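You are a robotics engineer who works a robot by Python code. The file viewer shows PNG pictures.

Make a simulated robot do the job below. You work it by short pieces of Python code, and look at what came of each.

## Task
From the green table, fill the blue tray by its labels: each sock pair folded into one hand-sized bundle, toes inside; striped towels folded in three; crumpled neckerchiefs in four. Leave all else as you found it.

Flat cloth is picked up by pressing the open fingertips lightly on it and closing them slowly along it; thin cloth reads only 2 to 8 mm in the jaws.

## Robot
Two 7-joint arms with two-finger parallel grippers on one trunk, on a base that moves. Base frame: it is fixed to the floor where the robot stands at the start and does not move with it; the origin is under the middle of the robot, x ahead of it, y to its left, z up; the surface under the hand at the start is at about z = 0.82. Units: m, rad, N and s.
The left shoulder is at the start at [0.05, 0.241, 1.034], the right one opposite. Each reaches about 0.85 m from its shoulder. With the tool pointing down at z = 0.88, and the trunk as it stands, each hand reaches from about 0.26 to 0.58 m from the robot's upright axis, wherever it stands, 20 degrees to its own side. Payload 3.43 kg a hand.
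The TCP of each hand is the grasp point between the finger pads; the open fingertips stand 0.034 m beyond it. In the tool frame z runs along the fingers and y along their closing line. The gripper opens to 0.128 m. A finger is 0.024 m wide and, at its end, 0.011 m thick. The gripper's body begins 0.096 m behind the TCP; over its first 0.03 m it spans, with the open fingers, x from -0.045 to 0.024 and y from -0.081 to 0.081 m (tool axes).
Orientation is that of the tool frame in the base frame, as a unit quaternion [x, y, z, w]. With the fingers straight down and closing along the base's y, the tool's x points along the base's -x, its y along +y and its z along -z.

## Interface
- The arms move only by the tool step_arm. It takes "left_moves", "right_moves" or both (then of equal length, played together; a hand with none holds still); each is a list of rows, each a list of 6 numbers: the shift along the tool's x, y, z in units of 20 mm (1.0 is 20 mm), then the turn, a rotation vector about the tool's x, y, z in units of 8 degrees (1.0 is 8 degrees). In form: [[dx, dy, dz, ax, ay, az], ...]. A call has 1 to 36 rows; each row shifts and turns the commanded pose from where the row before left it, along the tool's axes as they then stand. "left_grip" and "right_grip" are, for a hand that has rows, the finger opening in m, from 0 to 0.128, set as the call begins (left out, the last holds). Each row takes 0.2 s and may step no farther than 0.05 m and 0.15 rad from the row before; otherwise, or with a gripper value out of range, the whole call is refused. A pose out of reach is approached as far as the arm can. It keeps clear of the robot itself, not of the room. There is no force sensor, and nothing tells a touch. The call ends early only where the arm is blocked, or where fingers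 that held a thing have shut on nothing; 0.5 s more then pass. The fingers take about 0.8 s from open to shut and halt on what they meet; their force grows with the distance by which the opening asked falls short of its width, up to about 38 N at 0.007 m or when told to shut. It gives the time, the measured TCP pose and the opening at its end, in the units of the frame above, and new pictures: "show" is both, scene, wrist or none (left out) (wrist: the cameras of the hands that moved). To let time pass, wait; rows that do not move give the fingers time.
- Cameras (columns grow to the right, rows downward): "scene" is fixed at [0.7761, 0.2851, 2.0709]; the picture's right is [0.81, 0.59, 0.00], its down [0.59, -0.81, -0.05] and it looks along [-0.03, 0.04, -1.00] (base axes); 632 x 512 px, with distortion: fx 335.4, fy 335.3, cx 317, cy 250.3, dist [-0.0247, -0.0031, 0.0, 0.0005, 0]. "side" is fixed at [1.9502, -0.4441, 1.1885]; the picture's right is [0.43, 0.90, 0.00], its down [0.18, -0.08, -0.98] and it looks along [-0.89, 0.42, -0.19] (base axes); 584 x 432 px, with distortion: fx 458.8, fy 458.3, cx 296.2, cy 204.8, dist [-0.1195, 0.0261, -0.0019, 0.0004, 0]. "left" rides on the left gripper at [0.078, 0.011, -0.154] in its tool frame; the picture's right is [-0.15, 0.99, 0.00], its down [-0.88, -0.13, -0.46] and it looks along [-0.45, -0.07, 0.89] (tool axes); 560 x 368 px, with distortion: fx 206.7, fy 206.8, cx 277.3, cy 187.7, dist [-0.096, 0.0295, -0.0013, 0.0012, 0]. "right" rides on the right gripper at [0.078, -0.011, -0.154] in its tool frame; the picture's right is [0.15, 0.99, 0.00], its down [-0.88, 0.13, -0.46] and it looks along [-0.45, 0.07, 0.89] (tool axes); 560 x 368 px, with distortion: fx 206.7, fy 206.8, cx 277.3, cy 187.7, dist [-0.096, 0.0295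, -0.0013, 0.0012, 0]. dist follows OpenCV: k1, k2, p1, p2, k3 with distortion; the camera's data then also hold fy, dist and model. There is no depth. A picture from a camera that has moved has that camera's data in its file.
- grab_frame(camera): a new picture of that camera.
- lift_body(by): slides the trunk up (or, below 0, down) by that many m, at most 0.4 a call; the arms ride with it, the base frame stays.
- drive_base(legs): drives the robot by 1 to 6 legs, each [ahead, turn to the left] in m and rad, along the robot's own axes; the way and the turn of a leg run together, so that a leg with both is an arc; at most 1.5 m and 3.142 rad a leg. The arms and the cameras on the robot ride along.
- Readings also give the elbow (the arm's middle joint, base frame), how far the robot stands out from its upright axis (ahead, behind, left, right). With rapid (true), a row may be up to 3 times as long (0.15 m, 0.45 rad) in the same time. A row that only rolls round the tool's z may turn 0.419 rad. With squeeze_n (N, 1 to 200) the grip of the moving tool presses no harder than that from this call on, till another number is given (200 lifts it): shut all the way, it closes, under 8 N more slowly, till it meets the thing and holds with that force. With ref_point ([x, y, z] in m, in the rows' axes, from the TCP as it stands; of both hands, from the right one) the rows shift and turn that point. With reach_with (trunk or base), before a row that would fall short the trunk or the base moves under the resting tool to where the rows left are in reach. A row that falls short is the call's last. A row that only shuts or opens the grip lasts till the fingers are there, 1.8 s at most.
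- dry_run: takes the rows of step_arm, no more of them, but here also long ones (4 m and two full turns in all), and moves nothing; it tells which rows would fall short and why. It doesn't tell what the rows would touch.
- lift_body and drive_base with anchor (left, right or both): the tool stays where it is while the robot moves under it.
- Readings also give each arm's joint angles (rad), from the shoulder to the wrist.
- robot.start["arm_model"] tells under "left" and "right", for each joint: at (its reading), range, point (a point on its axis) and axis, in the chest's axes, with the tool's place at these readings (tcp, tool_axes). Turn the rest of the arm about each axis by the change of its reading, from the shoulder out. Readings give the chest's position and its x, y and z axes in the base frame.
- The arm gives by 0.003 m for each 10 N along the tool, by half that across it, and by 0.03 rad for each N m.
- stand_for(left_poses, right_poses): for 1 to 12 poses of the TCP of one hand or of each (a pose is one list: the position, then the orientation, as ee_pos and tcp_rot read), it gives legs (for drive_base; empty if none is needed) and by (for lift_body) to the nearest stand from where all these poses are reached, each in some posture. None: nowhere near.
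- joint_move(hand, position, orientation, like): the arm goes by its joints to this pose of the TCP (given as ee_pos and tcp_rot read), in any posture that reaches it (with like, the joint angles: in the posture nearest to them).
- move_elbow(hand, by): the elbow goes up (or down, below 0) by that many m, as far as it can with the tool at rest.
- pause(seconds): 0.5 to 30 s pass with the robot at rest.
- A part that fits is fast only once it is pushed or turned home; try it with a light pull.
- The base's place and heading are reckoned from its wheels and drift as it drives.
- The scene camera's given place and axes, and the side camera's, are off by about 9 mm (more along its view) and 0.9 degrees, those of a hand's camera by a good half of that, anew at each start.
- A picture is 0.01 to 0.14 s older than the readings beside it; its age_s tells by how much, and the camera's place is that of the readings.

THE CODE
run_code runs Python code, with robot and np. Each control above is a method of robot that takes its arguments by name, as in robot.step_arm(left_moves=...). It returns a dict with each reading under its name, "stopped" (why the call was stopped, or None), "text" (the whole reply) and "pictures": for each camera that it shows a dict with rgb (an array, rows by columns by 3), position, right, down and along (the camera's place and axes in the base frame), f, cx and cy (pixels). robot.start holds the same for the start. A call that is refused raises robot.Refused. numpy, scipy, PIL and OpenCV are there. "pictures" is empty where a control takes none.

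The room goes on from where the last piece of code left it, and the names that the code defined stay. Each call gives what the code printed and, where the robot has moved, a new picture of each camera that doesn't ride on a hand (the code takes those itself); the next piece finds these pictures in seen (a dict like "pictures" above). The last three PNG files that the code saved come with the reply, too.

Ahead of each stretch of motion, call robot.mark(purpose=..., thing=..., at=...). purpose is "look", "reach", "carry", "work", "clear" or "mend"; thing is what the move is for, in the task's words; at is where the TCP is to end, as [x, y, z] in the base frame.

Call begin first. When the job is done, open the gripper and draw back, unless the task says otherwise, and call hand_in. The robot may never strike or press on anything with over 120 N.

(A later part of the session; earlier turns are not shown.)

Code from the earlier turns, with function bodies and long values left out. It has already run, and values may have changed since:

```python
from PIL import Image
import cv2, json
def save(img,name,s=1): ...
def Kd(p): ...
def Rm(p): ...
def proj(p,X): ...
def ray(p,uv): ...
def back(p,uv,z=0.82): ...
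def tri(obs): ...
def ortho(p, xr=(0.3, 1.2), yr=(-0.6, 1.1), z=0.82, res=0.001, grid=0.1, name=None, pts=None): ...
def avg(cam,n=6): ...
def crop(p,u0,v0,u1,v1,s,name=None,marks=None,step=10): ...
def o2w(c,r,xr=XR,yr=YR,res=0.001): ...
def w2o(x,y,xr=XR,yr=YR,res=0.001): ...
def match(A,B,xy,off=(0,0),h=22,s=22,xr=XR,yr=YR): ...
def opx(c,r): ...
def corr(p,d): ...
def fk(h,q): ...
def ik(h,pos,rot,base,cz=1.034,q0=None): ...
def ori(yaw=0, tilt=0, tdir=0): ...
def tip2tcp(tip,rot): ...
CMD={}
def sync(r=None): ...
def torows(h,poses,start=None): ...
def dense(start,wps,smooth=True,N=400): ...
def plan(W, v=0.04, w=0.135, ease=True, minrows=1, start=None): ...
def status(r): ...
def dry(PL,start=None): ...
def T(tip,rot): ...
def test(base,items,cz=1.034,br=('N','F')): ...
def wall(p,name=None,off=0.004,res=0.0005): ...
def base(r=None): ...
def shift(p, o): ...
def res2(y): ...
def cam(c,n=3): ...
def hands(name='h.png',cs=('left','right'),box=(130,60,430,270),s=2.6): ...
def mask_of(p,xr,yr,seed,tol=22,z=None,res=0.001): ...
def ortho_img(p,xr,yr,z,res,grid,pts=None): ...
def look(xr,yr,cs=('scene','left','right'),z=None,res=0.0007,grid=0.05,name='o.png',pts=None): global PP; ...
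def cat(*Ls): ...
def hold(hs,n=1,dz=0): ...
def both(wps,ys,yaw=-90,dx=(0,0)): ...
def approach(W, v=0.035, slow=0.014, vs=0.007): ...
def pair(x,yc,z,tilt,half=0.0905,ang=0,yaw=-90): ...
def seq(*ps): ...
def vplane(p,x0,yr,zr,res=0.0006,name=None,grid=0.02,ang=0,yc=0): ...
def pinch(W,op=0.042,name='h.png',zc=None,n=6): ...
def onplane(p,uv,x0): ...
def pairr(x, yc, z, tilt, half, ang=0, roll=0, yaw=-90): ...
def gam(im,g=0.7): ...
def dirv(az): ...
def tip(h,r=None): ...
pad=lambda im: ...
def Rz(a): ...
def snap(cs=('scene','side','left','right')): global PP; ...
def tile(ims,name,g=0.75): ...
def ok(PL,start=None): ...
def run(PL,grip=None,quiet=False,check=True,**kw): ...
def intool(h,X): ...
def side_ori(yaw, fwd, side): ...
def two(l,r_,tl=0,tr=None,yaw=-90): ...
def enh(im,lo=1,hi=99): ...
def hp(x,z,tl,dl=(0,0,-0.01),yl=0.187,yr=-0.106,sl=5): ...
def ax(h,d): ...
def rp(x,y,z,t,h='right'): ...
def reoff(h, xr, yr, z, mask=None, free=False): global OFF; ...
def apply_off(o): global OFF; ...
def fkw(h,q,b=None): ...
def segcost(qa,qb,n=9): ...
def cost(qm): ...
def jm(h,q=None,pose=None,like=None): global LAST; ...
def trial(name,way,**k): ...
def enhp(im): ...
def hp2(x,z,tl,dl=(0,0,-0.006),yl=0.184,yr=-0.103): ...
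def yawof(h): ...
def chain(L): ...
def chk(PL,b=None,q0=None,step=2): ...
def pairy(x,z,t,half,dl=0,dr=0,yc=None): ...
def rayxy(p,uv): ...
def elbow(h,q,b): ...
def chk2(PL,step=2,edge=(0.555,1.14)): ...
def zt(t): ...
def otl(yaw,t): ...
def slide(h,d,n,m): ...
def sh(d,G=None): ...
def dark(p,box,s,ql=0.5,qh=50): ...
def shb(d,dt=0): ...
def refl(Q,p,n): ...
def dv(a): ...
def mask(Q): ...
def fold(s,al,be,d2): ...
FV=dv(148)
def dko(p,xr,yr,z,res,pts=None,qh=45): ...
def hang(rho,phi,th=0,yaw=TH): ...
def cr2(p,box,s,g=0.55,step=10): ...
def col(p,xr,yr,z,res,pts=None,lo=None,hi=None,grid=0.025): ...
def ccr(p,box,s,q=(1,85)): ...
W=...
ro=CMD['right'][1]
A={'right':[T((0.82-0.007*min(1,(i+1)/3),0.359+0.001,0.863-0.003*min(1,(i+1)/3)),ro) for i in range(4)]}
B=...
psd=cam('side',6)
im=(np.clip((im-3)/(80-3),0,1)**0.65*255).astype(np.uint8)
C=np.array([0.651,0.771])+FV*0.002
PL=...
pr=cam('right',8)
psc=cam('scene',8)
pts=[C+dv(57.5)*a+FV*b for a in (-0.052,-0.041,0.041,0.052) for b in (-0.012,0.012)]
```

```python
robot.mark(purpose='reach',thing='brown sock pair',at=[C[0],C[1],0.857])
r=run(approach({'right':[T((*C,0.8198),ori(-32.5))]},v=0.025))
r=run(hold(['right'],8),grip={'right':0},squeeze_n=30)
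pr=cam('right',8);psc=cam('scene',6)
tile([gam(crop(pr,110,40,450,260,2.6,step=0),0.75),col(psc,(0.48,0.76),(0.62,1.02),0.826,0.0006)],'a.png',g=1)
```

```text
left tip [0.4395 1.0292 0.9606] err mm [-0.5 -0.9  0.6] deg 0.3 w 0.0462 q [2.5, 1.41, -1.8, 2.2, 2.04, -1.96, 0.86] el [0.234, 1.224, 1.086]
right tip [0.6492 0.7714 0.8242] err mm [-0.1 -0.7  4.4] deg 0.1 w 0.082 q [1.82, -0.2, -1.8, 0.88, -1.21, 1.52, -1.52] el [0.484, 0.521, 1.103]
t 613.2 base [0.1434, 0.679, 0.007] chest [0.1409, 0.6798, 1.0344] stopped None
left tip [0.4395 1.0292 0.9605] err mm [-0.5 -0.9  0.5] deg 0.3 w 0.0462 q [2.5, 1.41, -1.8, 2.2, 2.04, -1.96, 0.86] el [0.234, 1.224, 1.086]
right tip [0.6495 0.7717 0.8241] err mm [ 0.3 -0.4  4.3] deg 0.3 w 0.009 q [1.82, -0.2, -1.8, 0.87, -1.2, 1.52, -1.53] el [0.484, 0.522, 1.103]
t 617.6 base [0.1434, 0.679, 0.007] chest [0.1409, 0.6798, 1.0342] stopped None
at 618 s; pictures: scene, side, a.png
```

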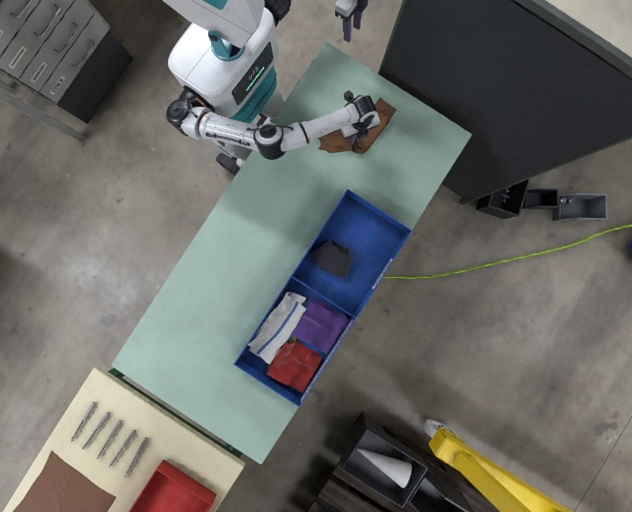

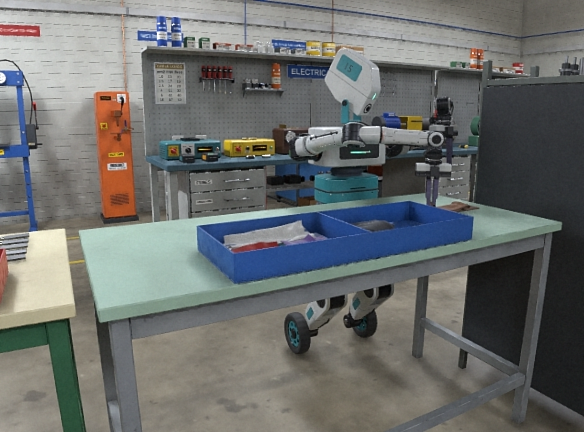

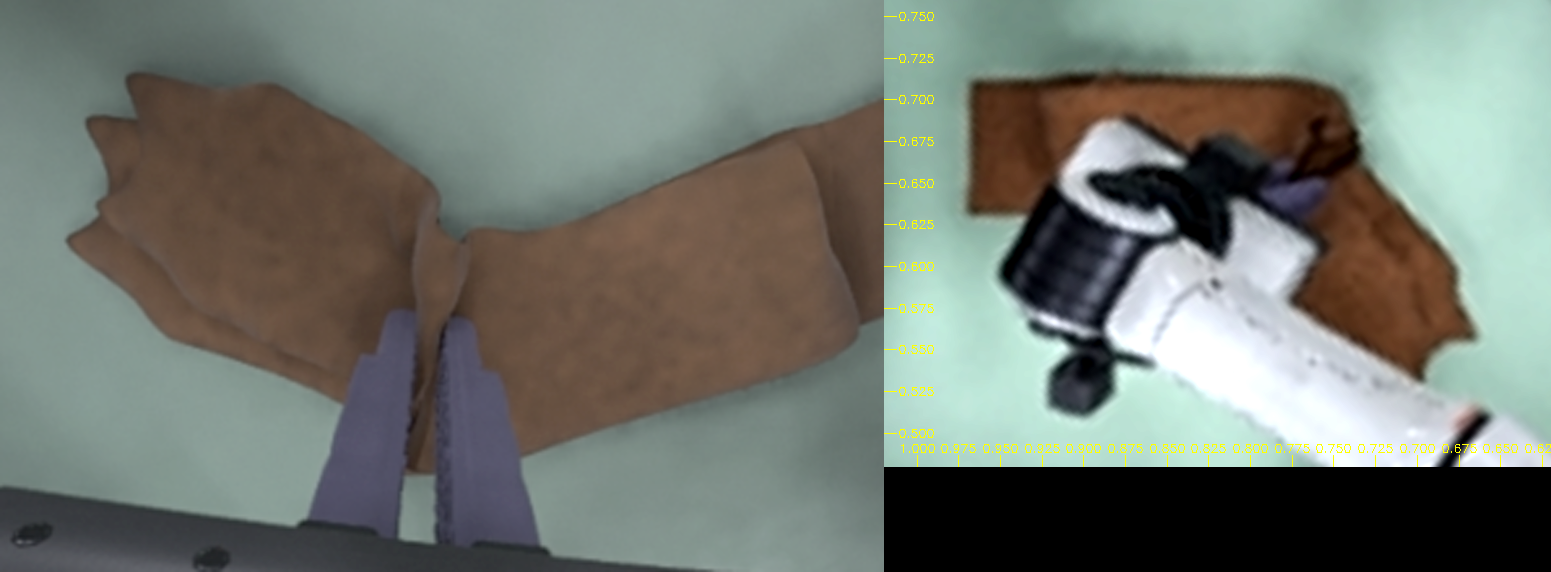

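```python
robot.mark(purpose='carry',thing='brown sock pair',at=[0.70,0.51,1.13])
W={'right':[T((0.646,0.768,0.865),ori(-32.5)),T((0.632,0.745,0.945),hang(6,0,yaw=54)),T((0.625,0.675,1.035),hang(15,10,yaw=40)),T((0.665,0.565,1.088),hang(22,22,yaw=16)),T((0.715,0.49,1.10),hang(22,26))]}
PL=plan(W,v=0.026,w=0.1);chk2(PL);print(len(PL['right']))
r=run(PL)
psd=cam('side',6);psc=cam('scene',6);pr=cam('right',6)
tile([cr2(psd,(350,110,430,220),6,g=0.7),col(psc,(0.63,0.81),(0.40,0.60),0.93,0.0004),cr2(pr,(200,30,350,220),3.4,g=0.7,step=20)],'a.png',g=1)
vplane(psd,0.73,(0.38,0.60),(0.86,1.15),res=0.0005,name='b.png',grid=0.02)
```

```text
right err 0.0 q [ 2.4   0.33 -1.9   1.28 -1.41  1.71 -0.91]
19
left tip [0.44   1.0293 0.9603] err mm [-0.  -0.8  0.3] deg 0.3 w 0.0462 q [2.5, 1.41, -1.8, 2.2, 2.04, -1.96, 0.86] el [0.233, 1.225, 1.087]
right tip [0.7161 0.4896 1.0998] err mm [ 1.1 -0.4 -0.1] deg 0.4 w 0.0085 q [2.39, 0.33, -1.9, 1.28, -1.42, 1.71, -0.92] el [0.401, 0.356, 1.25]
t 621.8 base [0.1434, 0.679, 0.007] chest [0.1415, 0.6799, 1.0351] stopped None
at 623 s; pictures: scene, side, a.png, b.png
```

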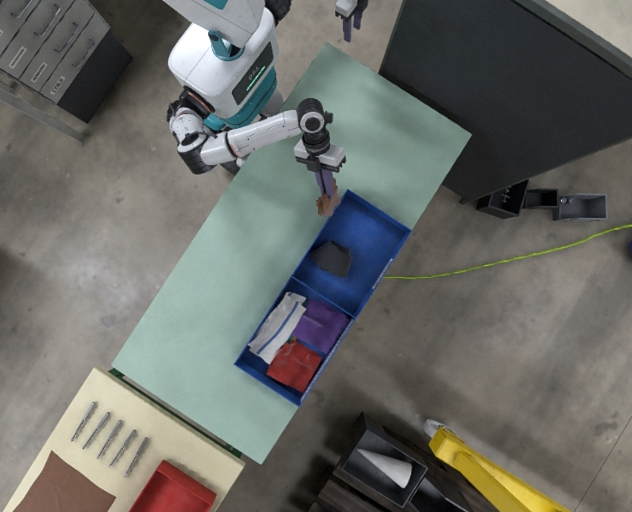

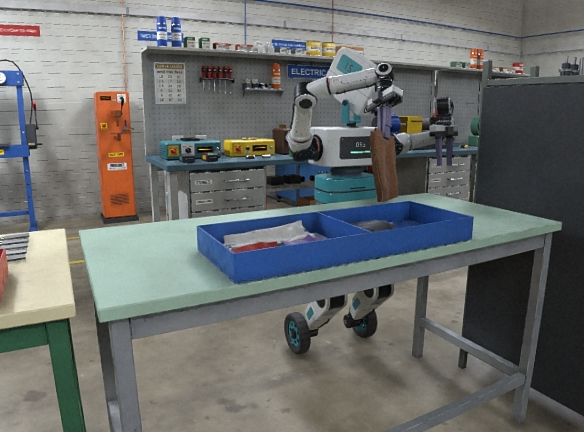

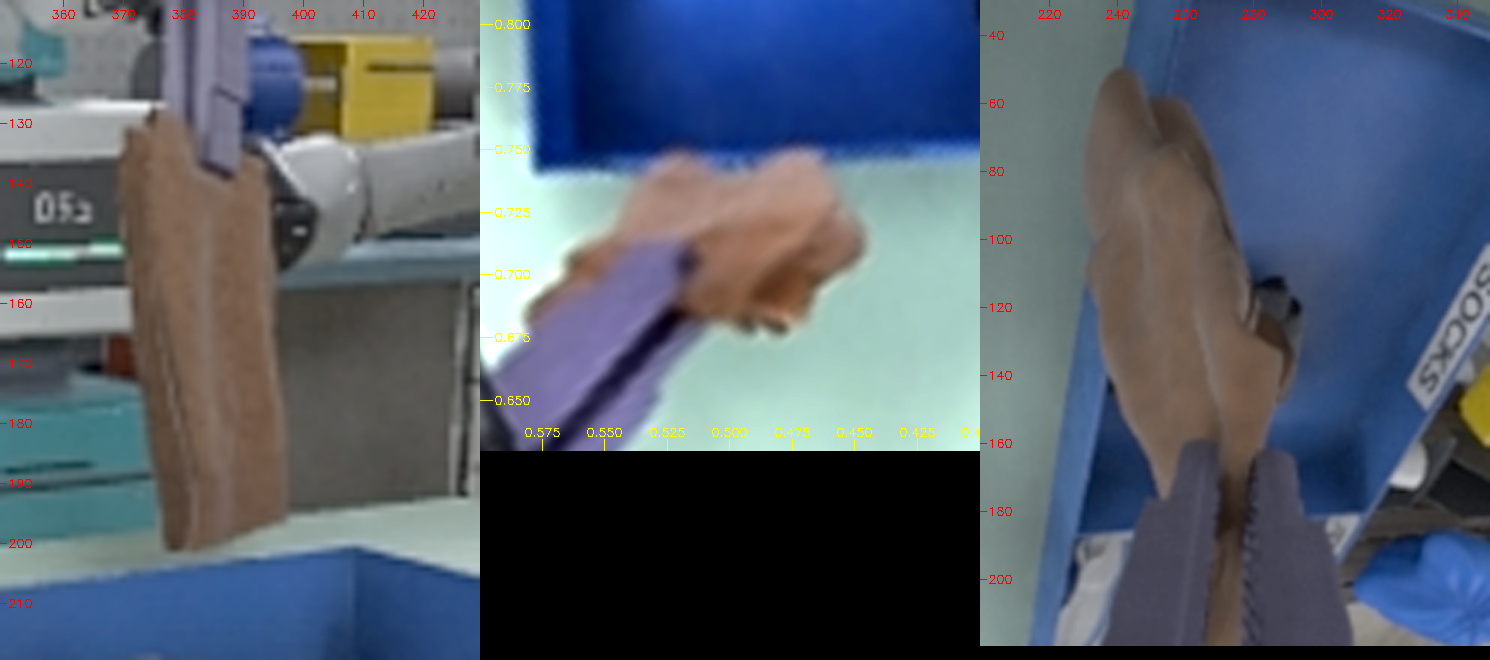

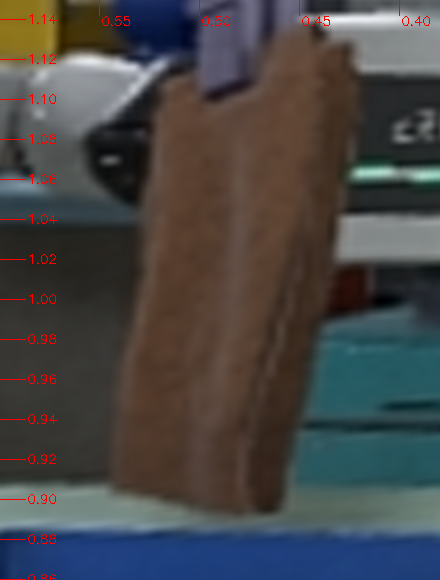

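```python
robot.mark(purpose='work',thing='brown sock pair',at=[0.89,0.475,0.965])
W={'right':[T((0.778,0.487,1.095),hang(22,29)),T((0.787,0.487,1.048),hang(22,30)),T((0.794,0.487,1.021),hang(22,31)),T((0.818,0.483,1.004),hang(22,33)),T((0.868,0.472,0.973),hang(22,38)),T((0.912,0.464,0.942),hang(22,42))]}
PL=plan(W,v=0.015,w=0.1);chk2(PL);print(len(PL['right']))
r=run(PL)
pr=cam('right',10);psc=cam('scene',6)
tile([col(pr,(0.76,0.98),(0.40,0.58),0.83,0.0003,lo=8,hi=110),ccr(pr,(130,20,320,200),4.1,(0.5,97))],'a.png',g=0.9)
```

```text
right err 0.0 q [ 1.98  0.28 -2.06  1.02 -1.79  1.08 -0.92]
20
left tip [0.44   1.0293 0.9602] err mm [-0.  -0.8  0.2] deg 0.3 w 0.0462 q [2.5, 1.41, -1.8, 2.2, 2.04, -1.96, 0.86] el [0.233, 1.225, 1.086]
right tip [0.9124 0.4643 0.942 ] err mm [0.5 0.2 0.1] deg 0.3 w 0.0083 q [1.97, 0.28, -2.05, 1.02, -1.79, 1.09, -0.93] el [0.475, 0.37, 1.144]
t 627.5 base [0.1434, 0.679, 0.007] chest [0.1414, 0.6799, 1.0349] stopped None
at 628 s; pictures: scene, side, a.png
```

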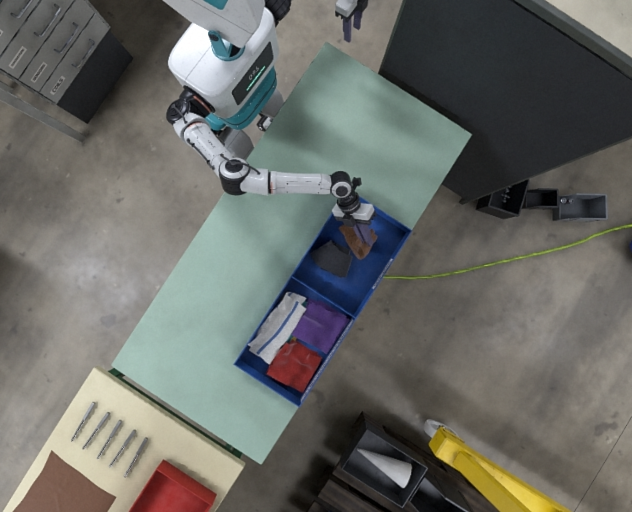

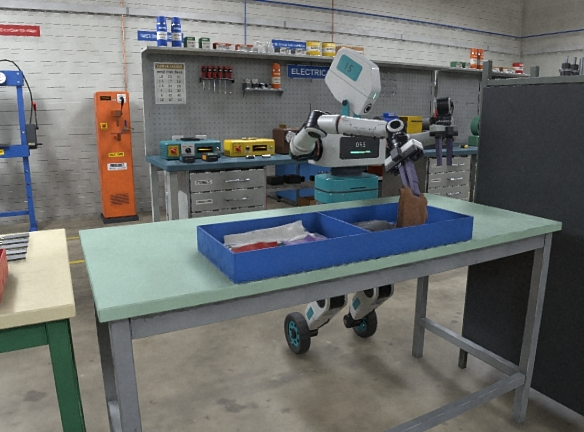

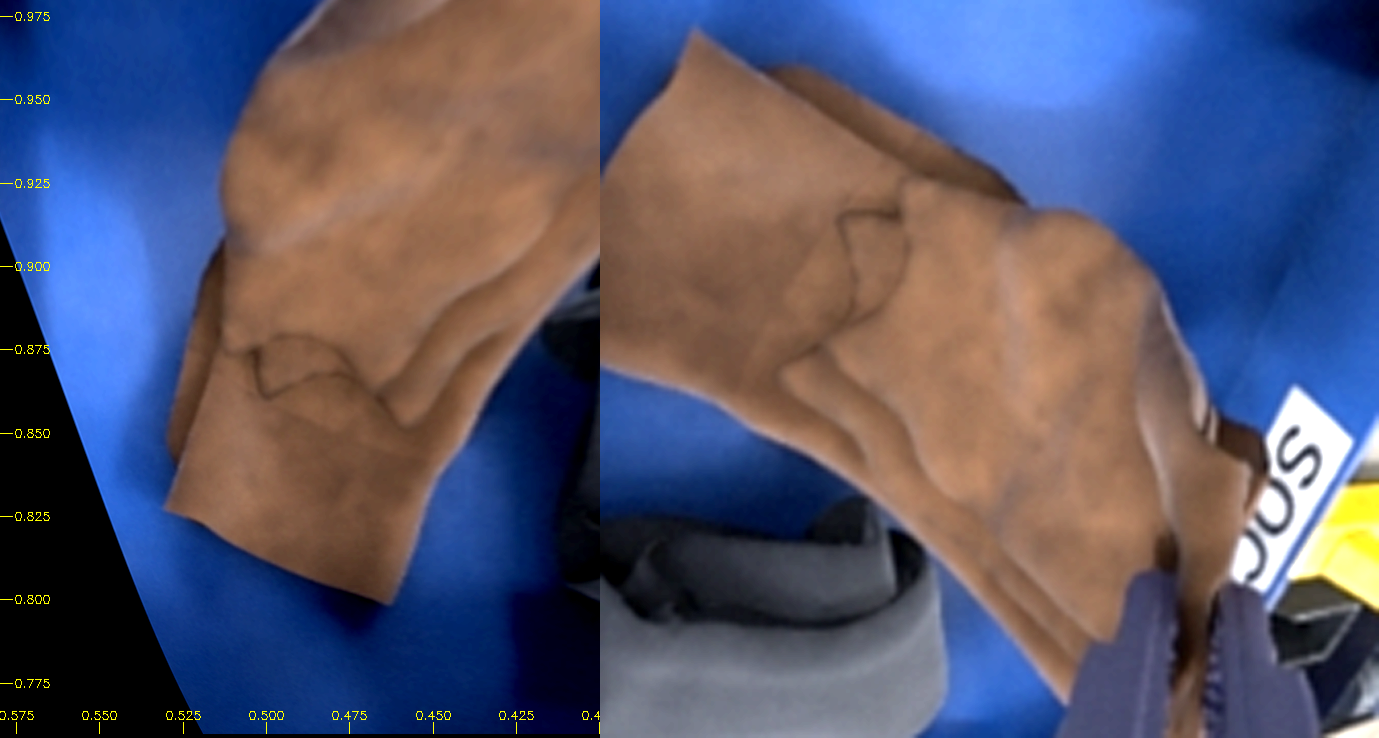

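```python
robot.mark(purpose='work',thing='brown sock pair',at=[0.818,0.497,0.892])
W={'right':[T((0.905,0.466,0.934),hang(22,36,5)),T((0.887,0.473,0.923),hang(22,20,19,yaw=1)),T((0.864,0.483,0.902),hang(22,-7,44,yaw=0)),T((0.844,0.490,0.878),hang(22,-33,68,yaw=0)),T((0.833,0.493,0.863),hang(22,-53,86,yaw=0))]}
PL=plan(W,v=0.012,w=0.08);chk2(PL);print(len(PL['right']))
r=run(PL)
psd=cam('side',6);psc=cam('scene',8);pr=cam('right',10)
tile([gam(col(psc,(0.74,0.98),(0.38,0.60),0.85,0.0005,lo=10,hi=140),0.8),gam(ccr(pr,(205,80,350,200),4.8,(0.5,98)),0.7),gam(col(pr,(0.76,0.93),(0.42,0.57),0.835,0.00035,lo=3,hi=100),0.65)],'a.png',g=1)
```

```text
right err 0.0 q [ 1.93  0.33 -2.02  1.23 -1.71  1.23 -0.26]
11
left tip [0.44   1.0294 0.9603] err mm [-0.  -0.7  0.3] deg 0.3 w 0.0462 q [2.5, 1.41, -1.8, 2.2, 2.04, -1.96, 0.86] el [0.234, 1.224, 1.086]
right tip [0.8339 0.4931 0.8635] err mm [0.9 0.1 0.5] deg 0.3 w 0.008 q [1.94, 0.32, -2.03, 1.22, -1.7, 1.23, -0.26] el [0.475, 0.358, 1.134]
t 630.2 base [0.1434, 0.679, 0.007] chest [0.1414, 0.6799, 1.0344] stopped None
at 630 s; pictures: scene, side, a.png
```

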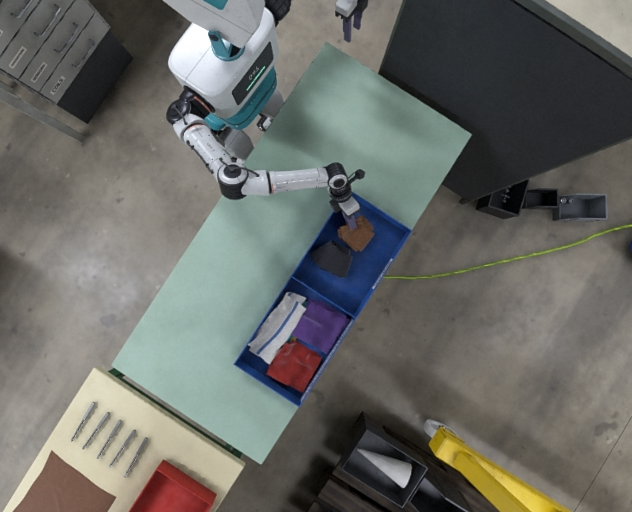

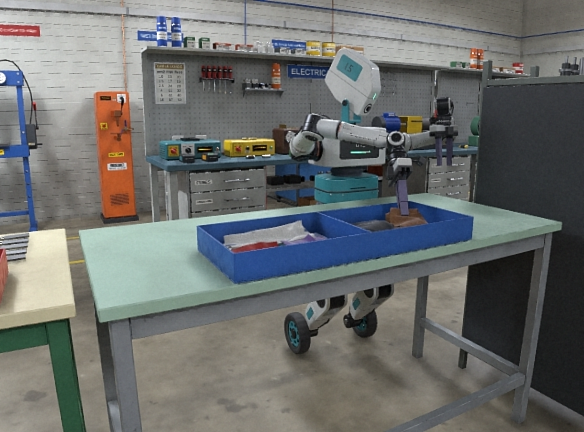

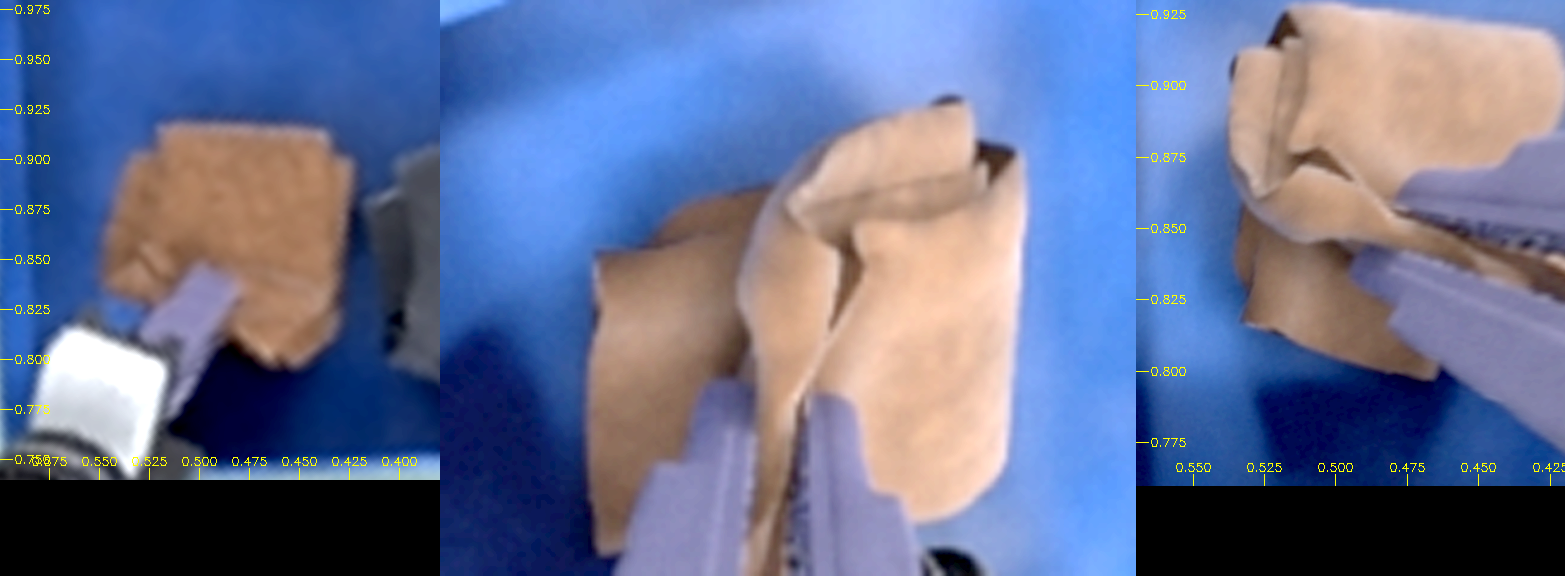

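```python
robot.mark(purpose='clear',thing='brown sock pair',at=[0.75,0.525,0.98])
ro=CMD['right'][1];t0=np.array([0.833,0.493,0.863]);bk=np.array([-0.927,0.375,0])
A={'right':[T(t0+(bk*0.007+[0,0,-0.003])*min(1,(i+1)/3),ro) for i in range(4)]}
B=plan({'right':[T(t0+bk*0.019+[0,0,0.015],ro),T(t0+bk*0.035+[0,0,0.038],ro),T(t0+bk*0.065+[0,0,0.085],ro)]},v=0.014,start={'right':A['right'][-1]})
r=run(cat(A,B),grip={'right':0.034},squeeze_n=200)
psd=cam('side',6);psc=cam('scene',10);pr=cam('right',14)
tile([gam(col(psc,(0.73,0.98),(0.26,0.60),0.85,0.0005,lo=10,hi=140),0.8),gam(ccr(pr,(215,70,420,260),4,(0.5,98)),0.7)],'a.png',g=1)
tile([cr2(psd,(320,180,480,250),8,step=0,g=0.7)],'b.png',g=1)
```

```text
left tip [0.44   1.0293 0.9603] err mm [-0.  -0.8  0.3] deg 0.3 w 0.0462 q [2.5, 1.41, -1.8, 2.2, 2.04, -1.96, 0.86] el [0.234, 1.224, 1.086]
right tip [0.7735 0.517  0.9483] err mm [ 0.8 -0.4  0.4] deg 0.2 w 0.034 q [2.12, 0.37, -1.95, 1.42, -1.62, 1.4, -0.19] el [0.448, 0.345, 1.183]
t 633.2 base [0.1434, 0.679, 0.007] chest [0.1414, 0.6799, 1.0344] stopped None
at 633 s; pictures: scene, side, a.png, b.png
```

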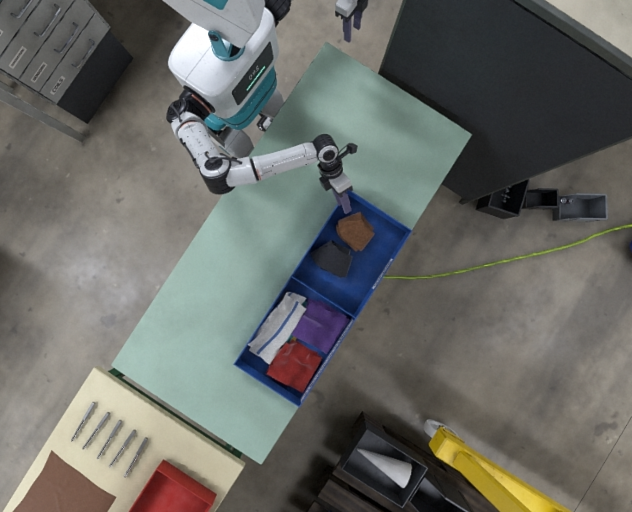

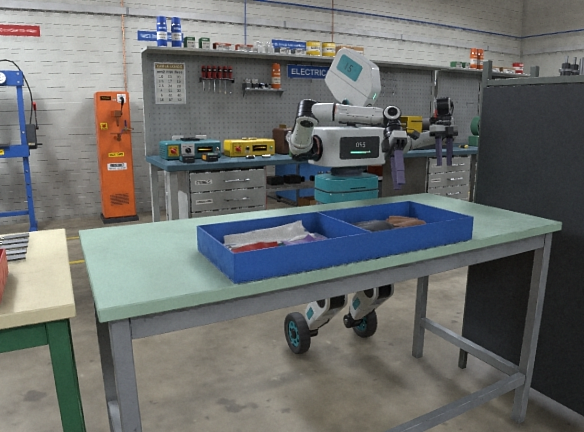

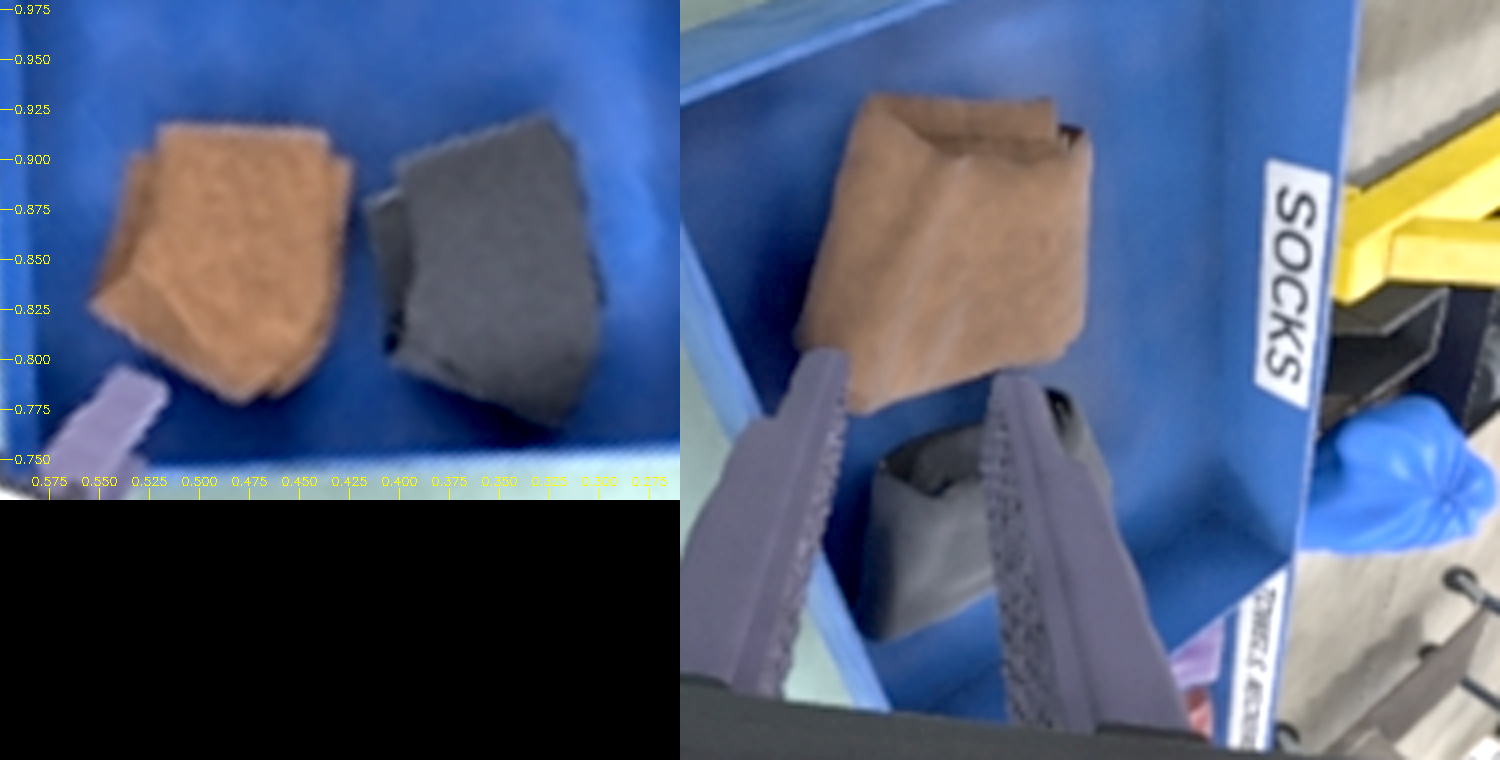

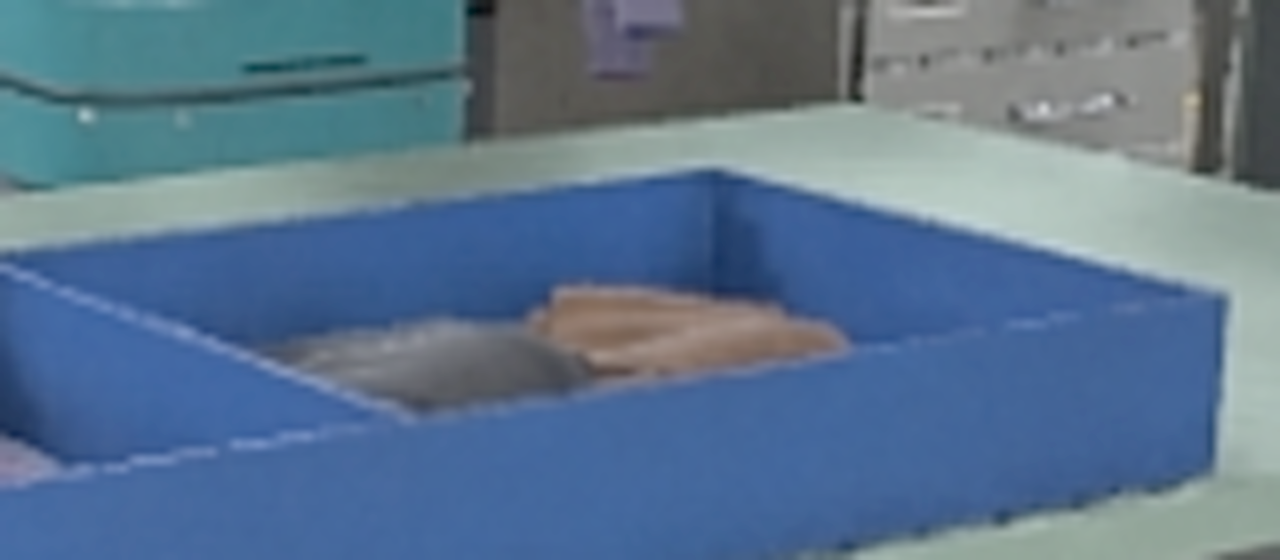

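```python
robot.mark(purpose='clear',thing='brown sock pair',at=[0.54,0.50,1.02])
PL=plan({'right':[T((0.54,0.50,0.985),ori(-100,10,-10))]},v=0.035);chk2(PL)
r=run(PL,grip={'right':0.08})
psc=cam('scene',12)
S0=robot.start['pictures']['scene']['rgb'];N=avg('scene',4)['rgb']
Image.fromarray(np.hstack([cv2.resize(a,None,fx=1.25,fy=1.25,interpolation=cv2.INTER_CUBIC) for a in (S0,N.astype(np.uint8))])).save('a.png')
Image.fromarray(ortho_img(psc,(0.70,1.08),(-0.19,0.64),0.85,0.00055,0.05)).save('b.png')
for n,uvs in (('rim start/now',[(348,190),(411,231),(301,404),(235,364)]),):
    for u,v in uvs:
        a=cv2.cvtColor(S0[v-9:v+10,u-9:u+10],cv2.COLOR_RGB2HSV)[...,1].astype(np.float32);b=cv2.cvtColor(N.astype(np.uint8)[v-15:v+16,u-15:u+16],cv2.COLOR_RGB2HSV)[...,1].astype(np.float32)
        m=cv2.matchTemplate(b,a,cv2.TM_CCOEFF_NORMED);print((u,v),'shift px',np.array(cv2.minMaxLoc(m)[3])-6,round(float(m.max()),2))
```

```text
right err 0.0 q [ 2.34  0.76 -1.75  1.94 -1.1   1.67 -0.23]
left tip [0.44   1.0294 0.9602] err mm [-0.  -0.7  0.2] deg 0.3 w 0.0462 q [2.5, 1.41, -1.8, 2.2, 2.04, -1.96, 0.86] el [0.234, 1.224, 1.086]
right tip [0.541  0.4987 0.9865] err mm [ 0.8 -1.4  1.4] deg 0.5 w 0.0805 q [2.34, 0.76, -1.74, 1.94, -1.1, 1.67, -0.24] el [0.367, 0.24, 1.197]
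t 635.2 base [0.1434, 0.679, 0.007] chest [0.1414, 0.6799, 1.0343] stopped None
(348, 190) shift px [0 0] 0.99
(411, 231) shift px [0 0] 1.0
(301, 404) shift px [0 0] 0.99
(235, 364) shift px [0 0] 0.97
at 635 s; pictures: scene, side, a.png, b.png
```

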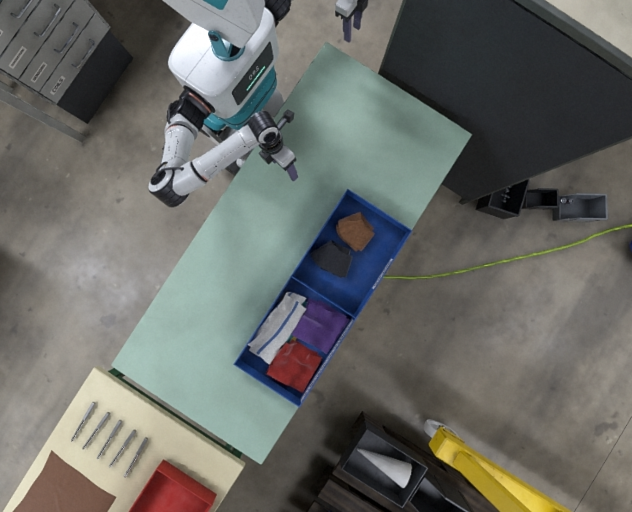

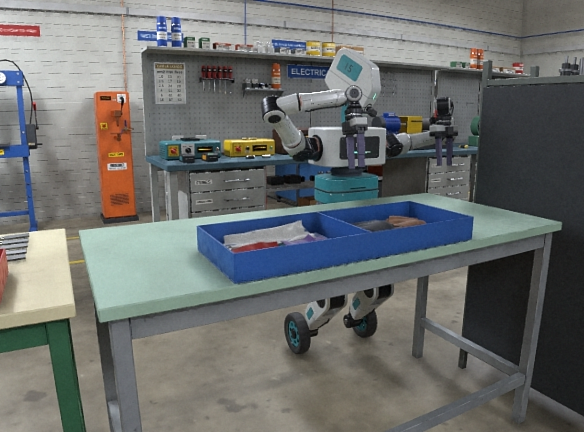

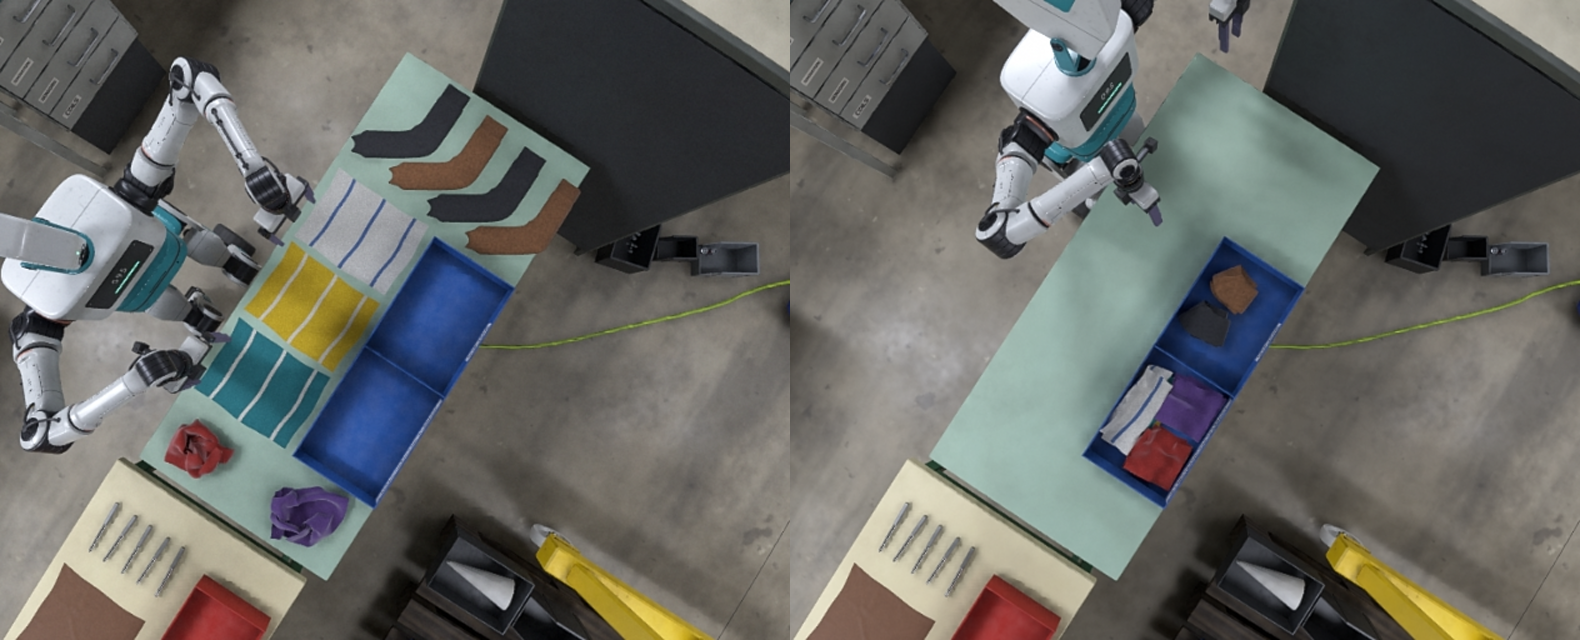

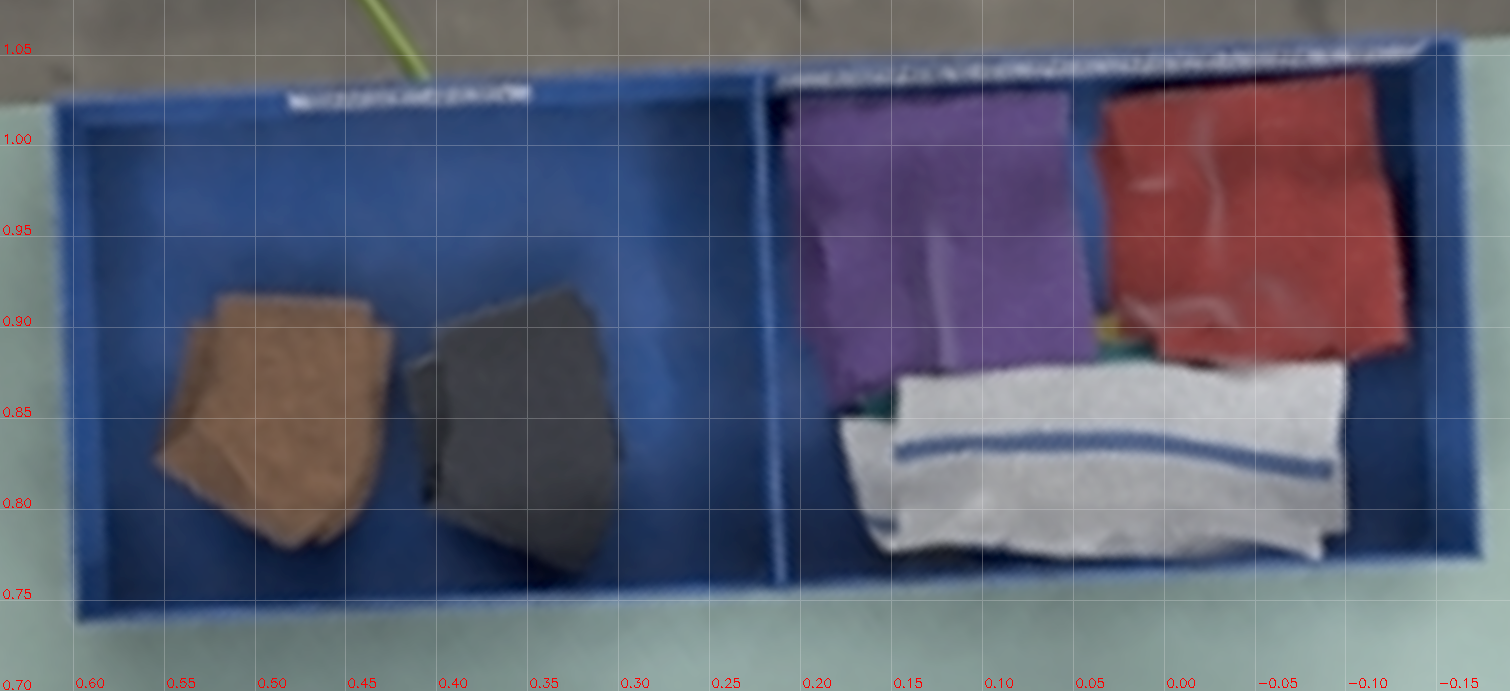

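Request:
hand_in()

```text
Handed in.
```

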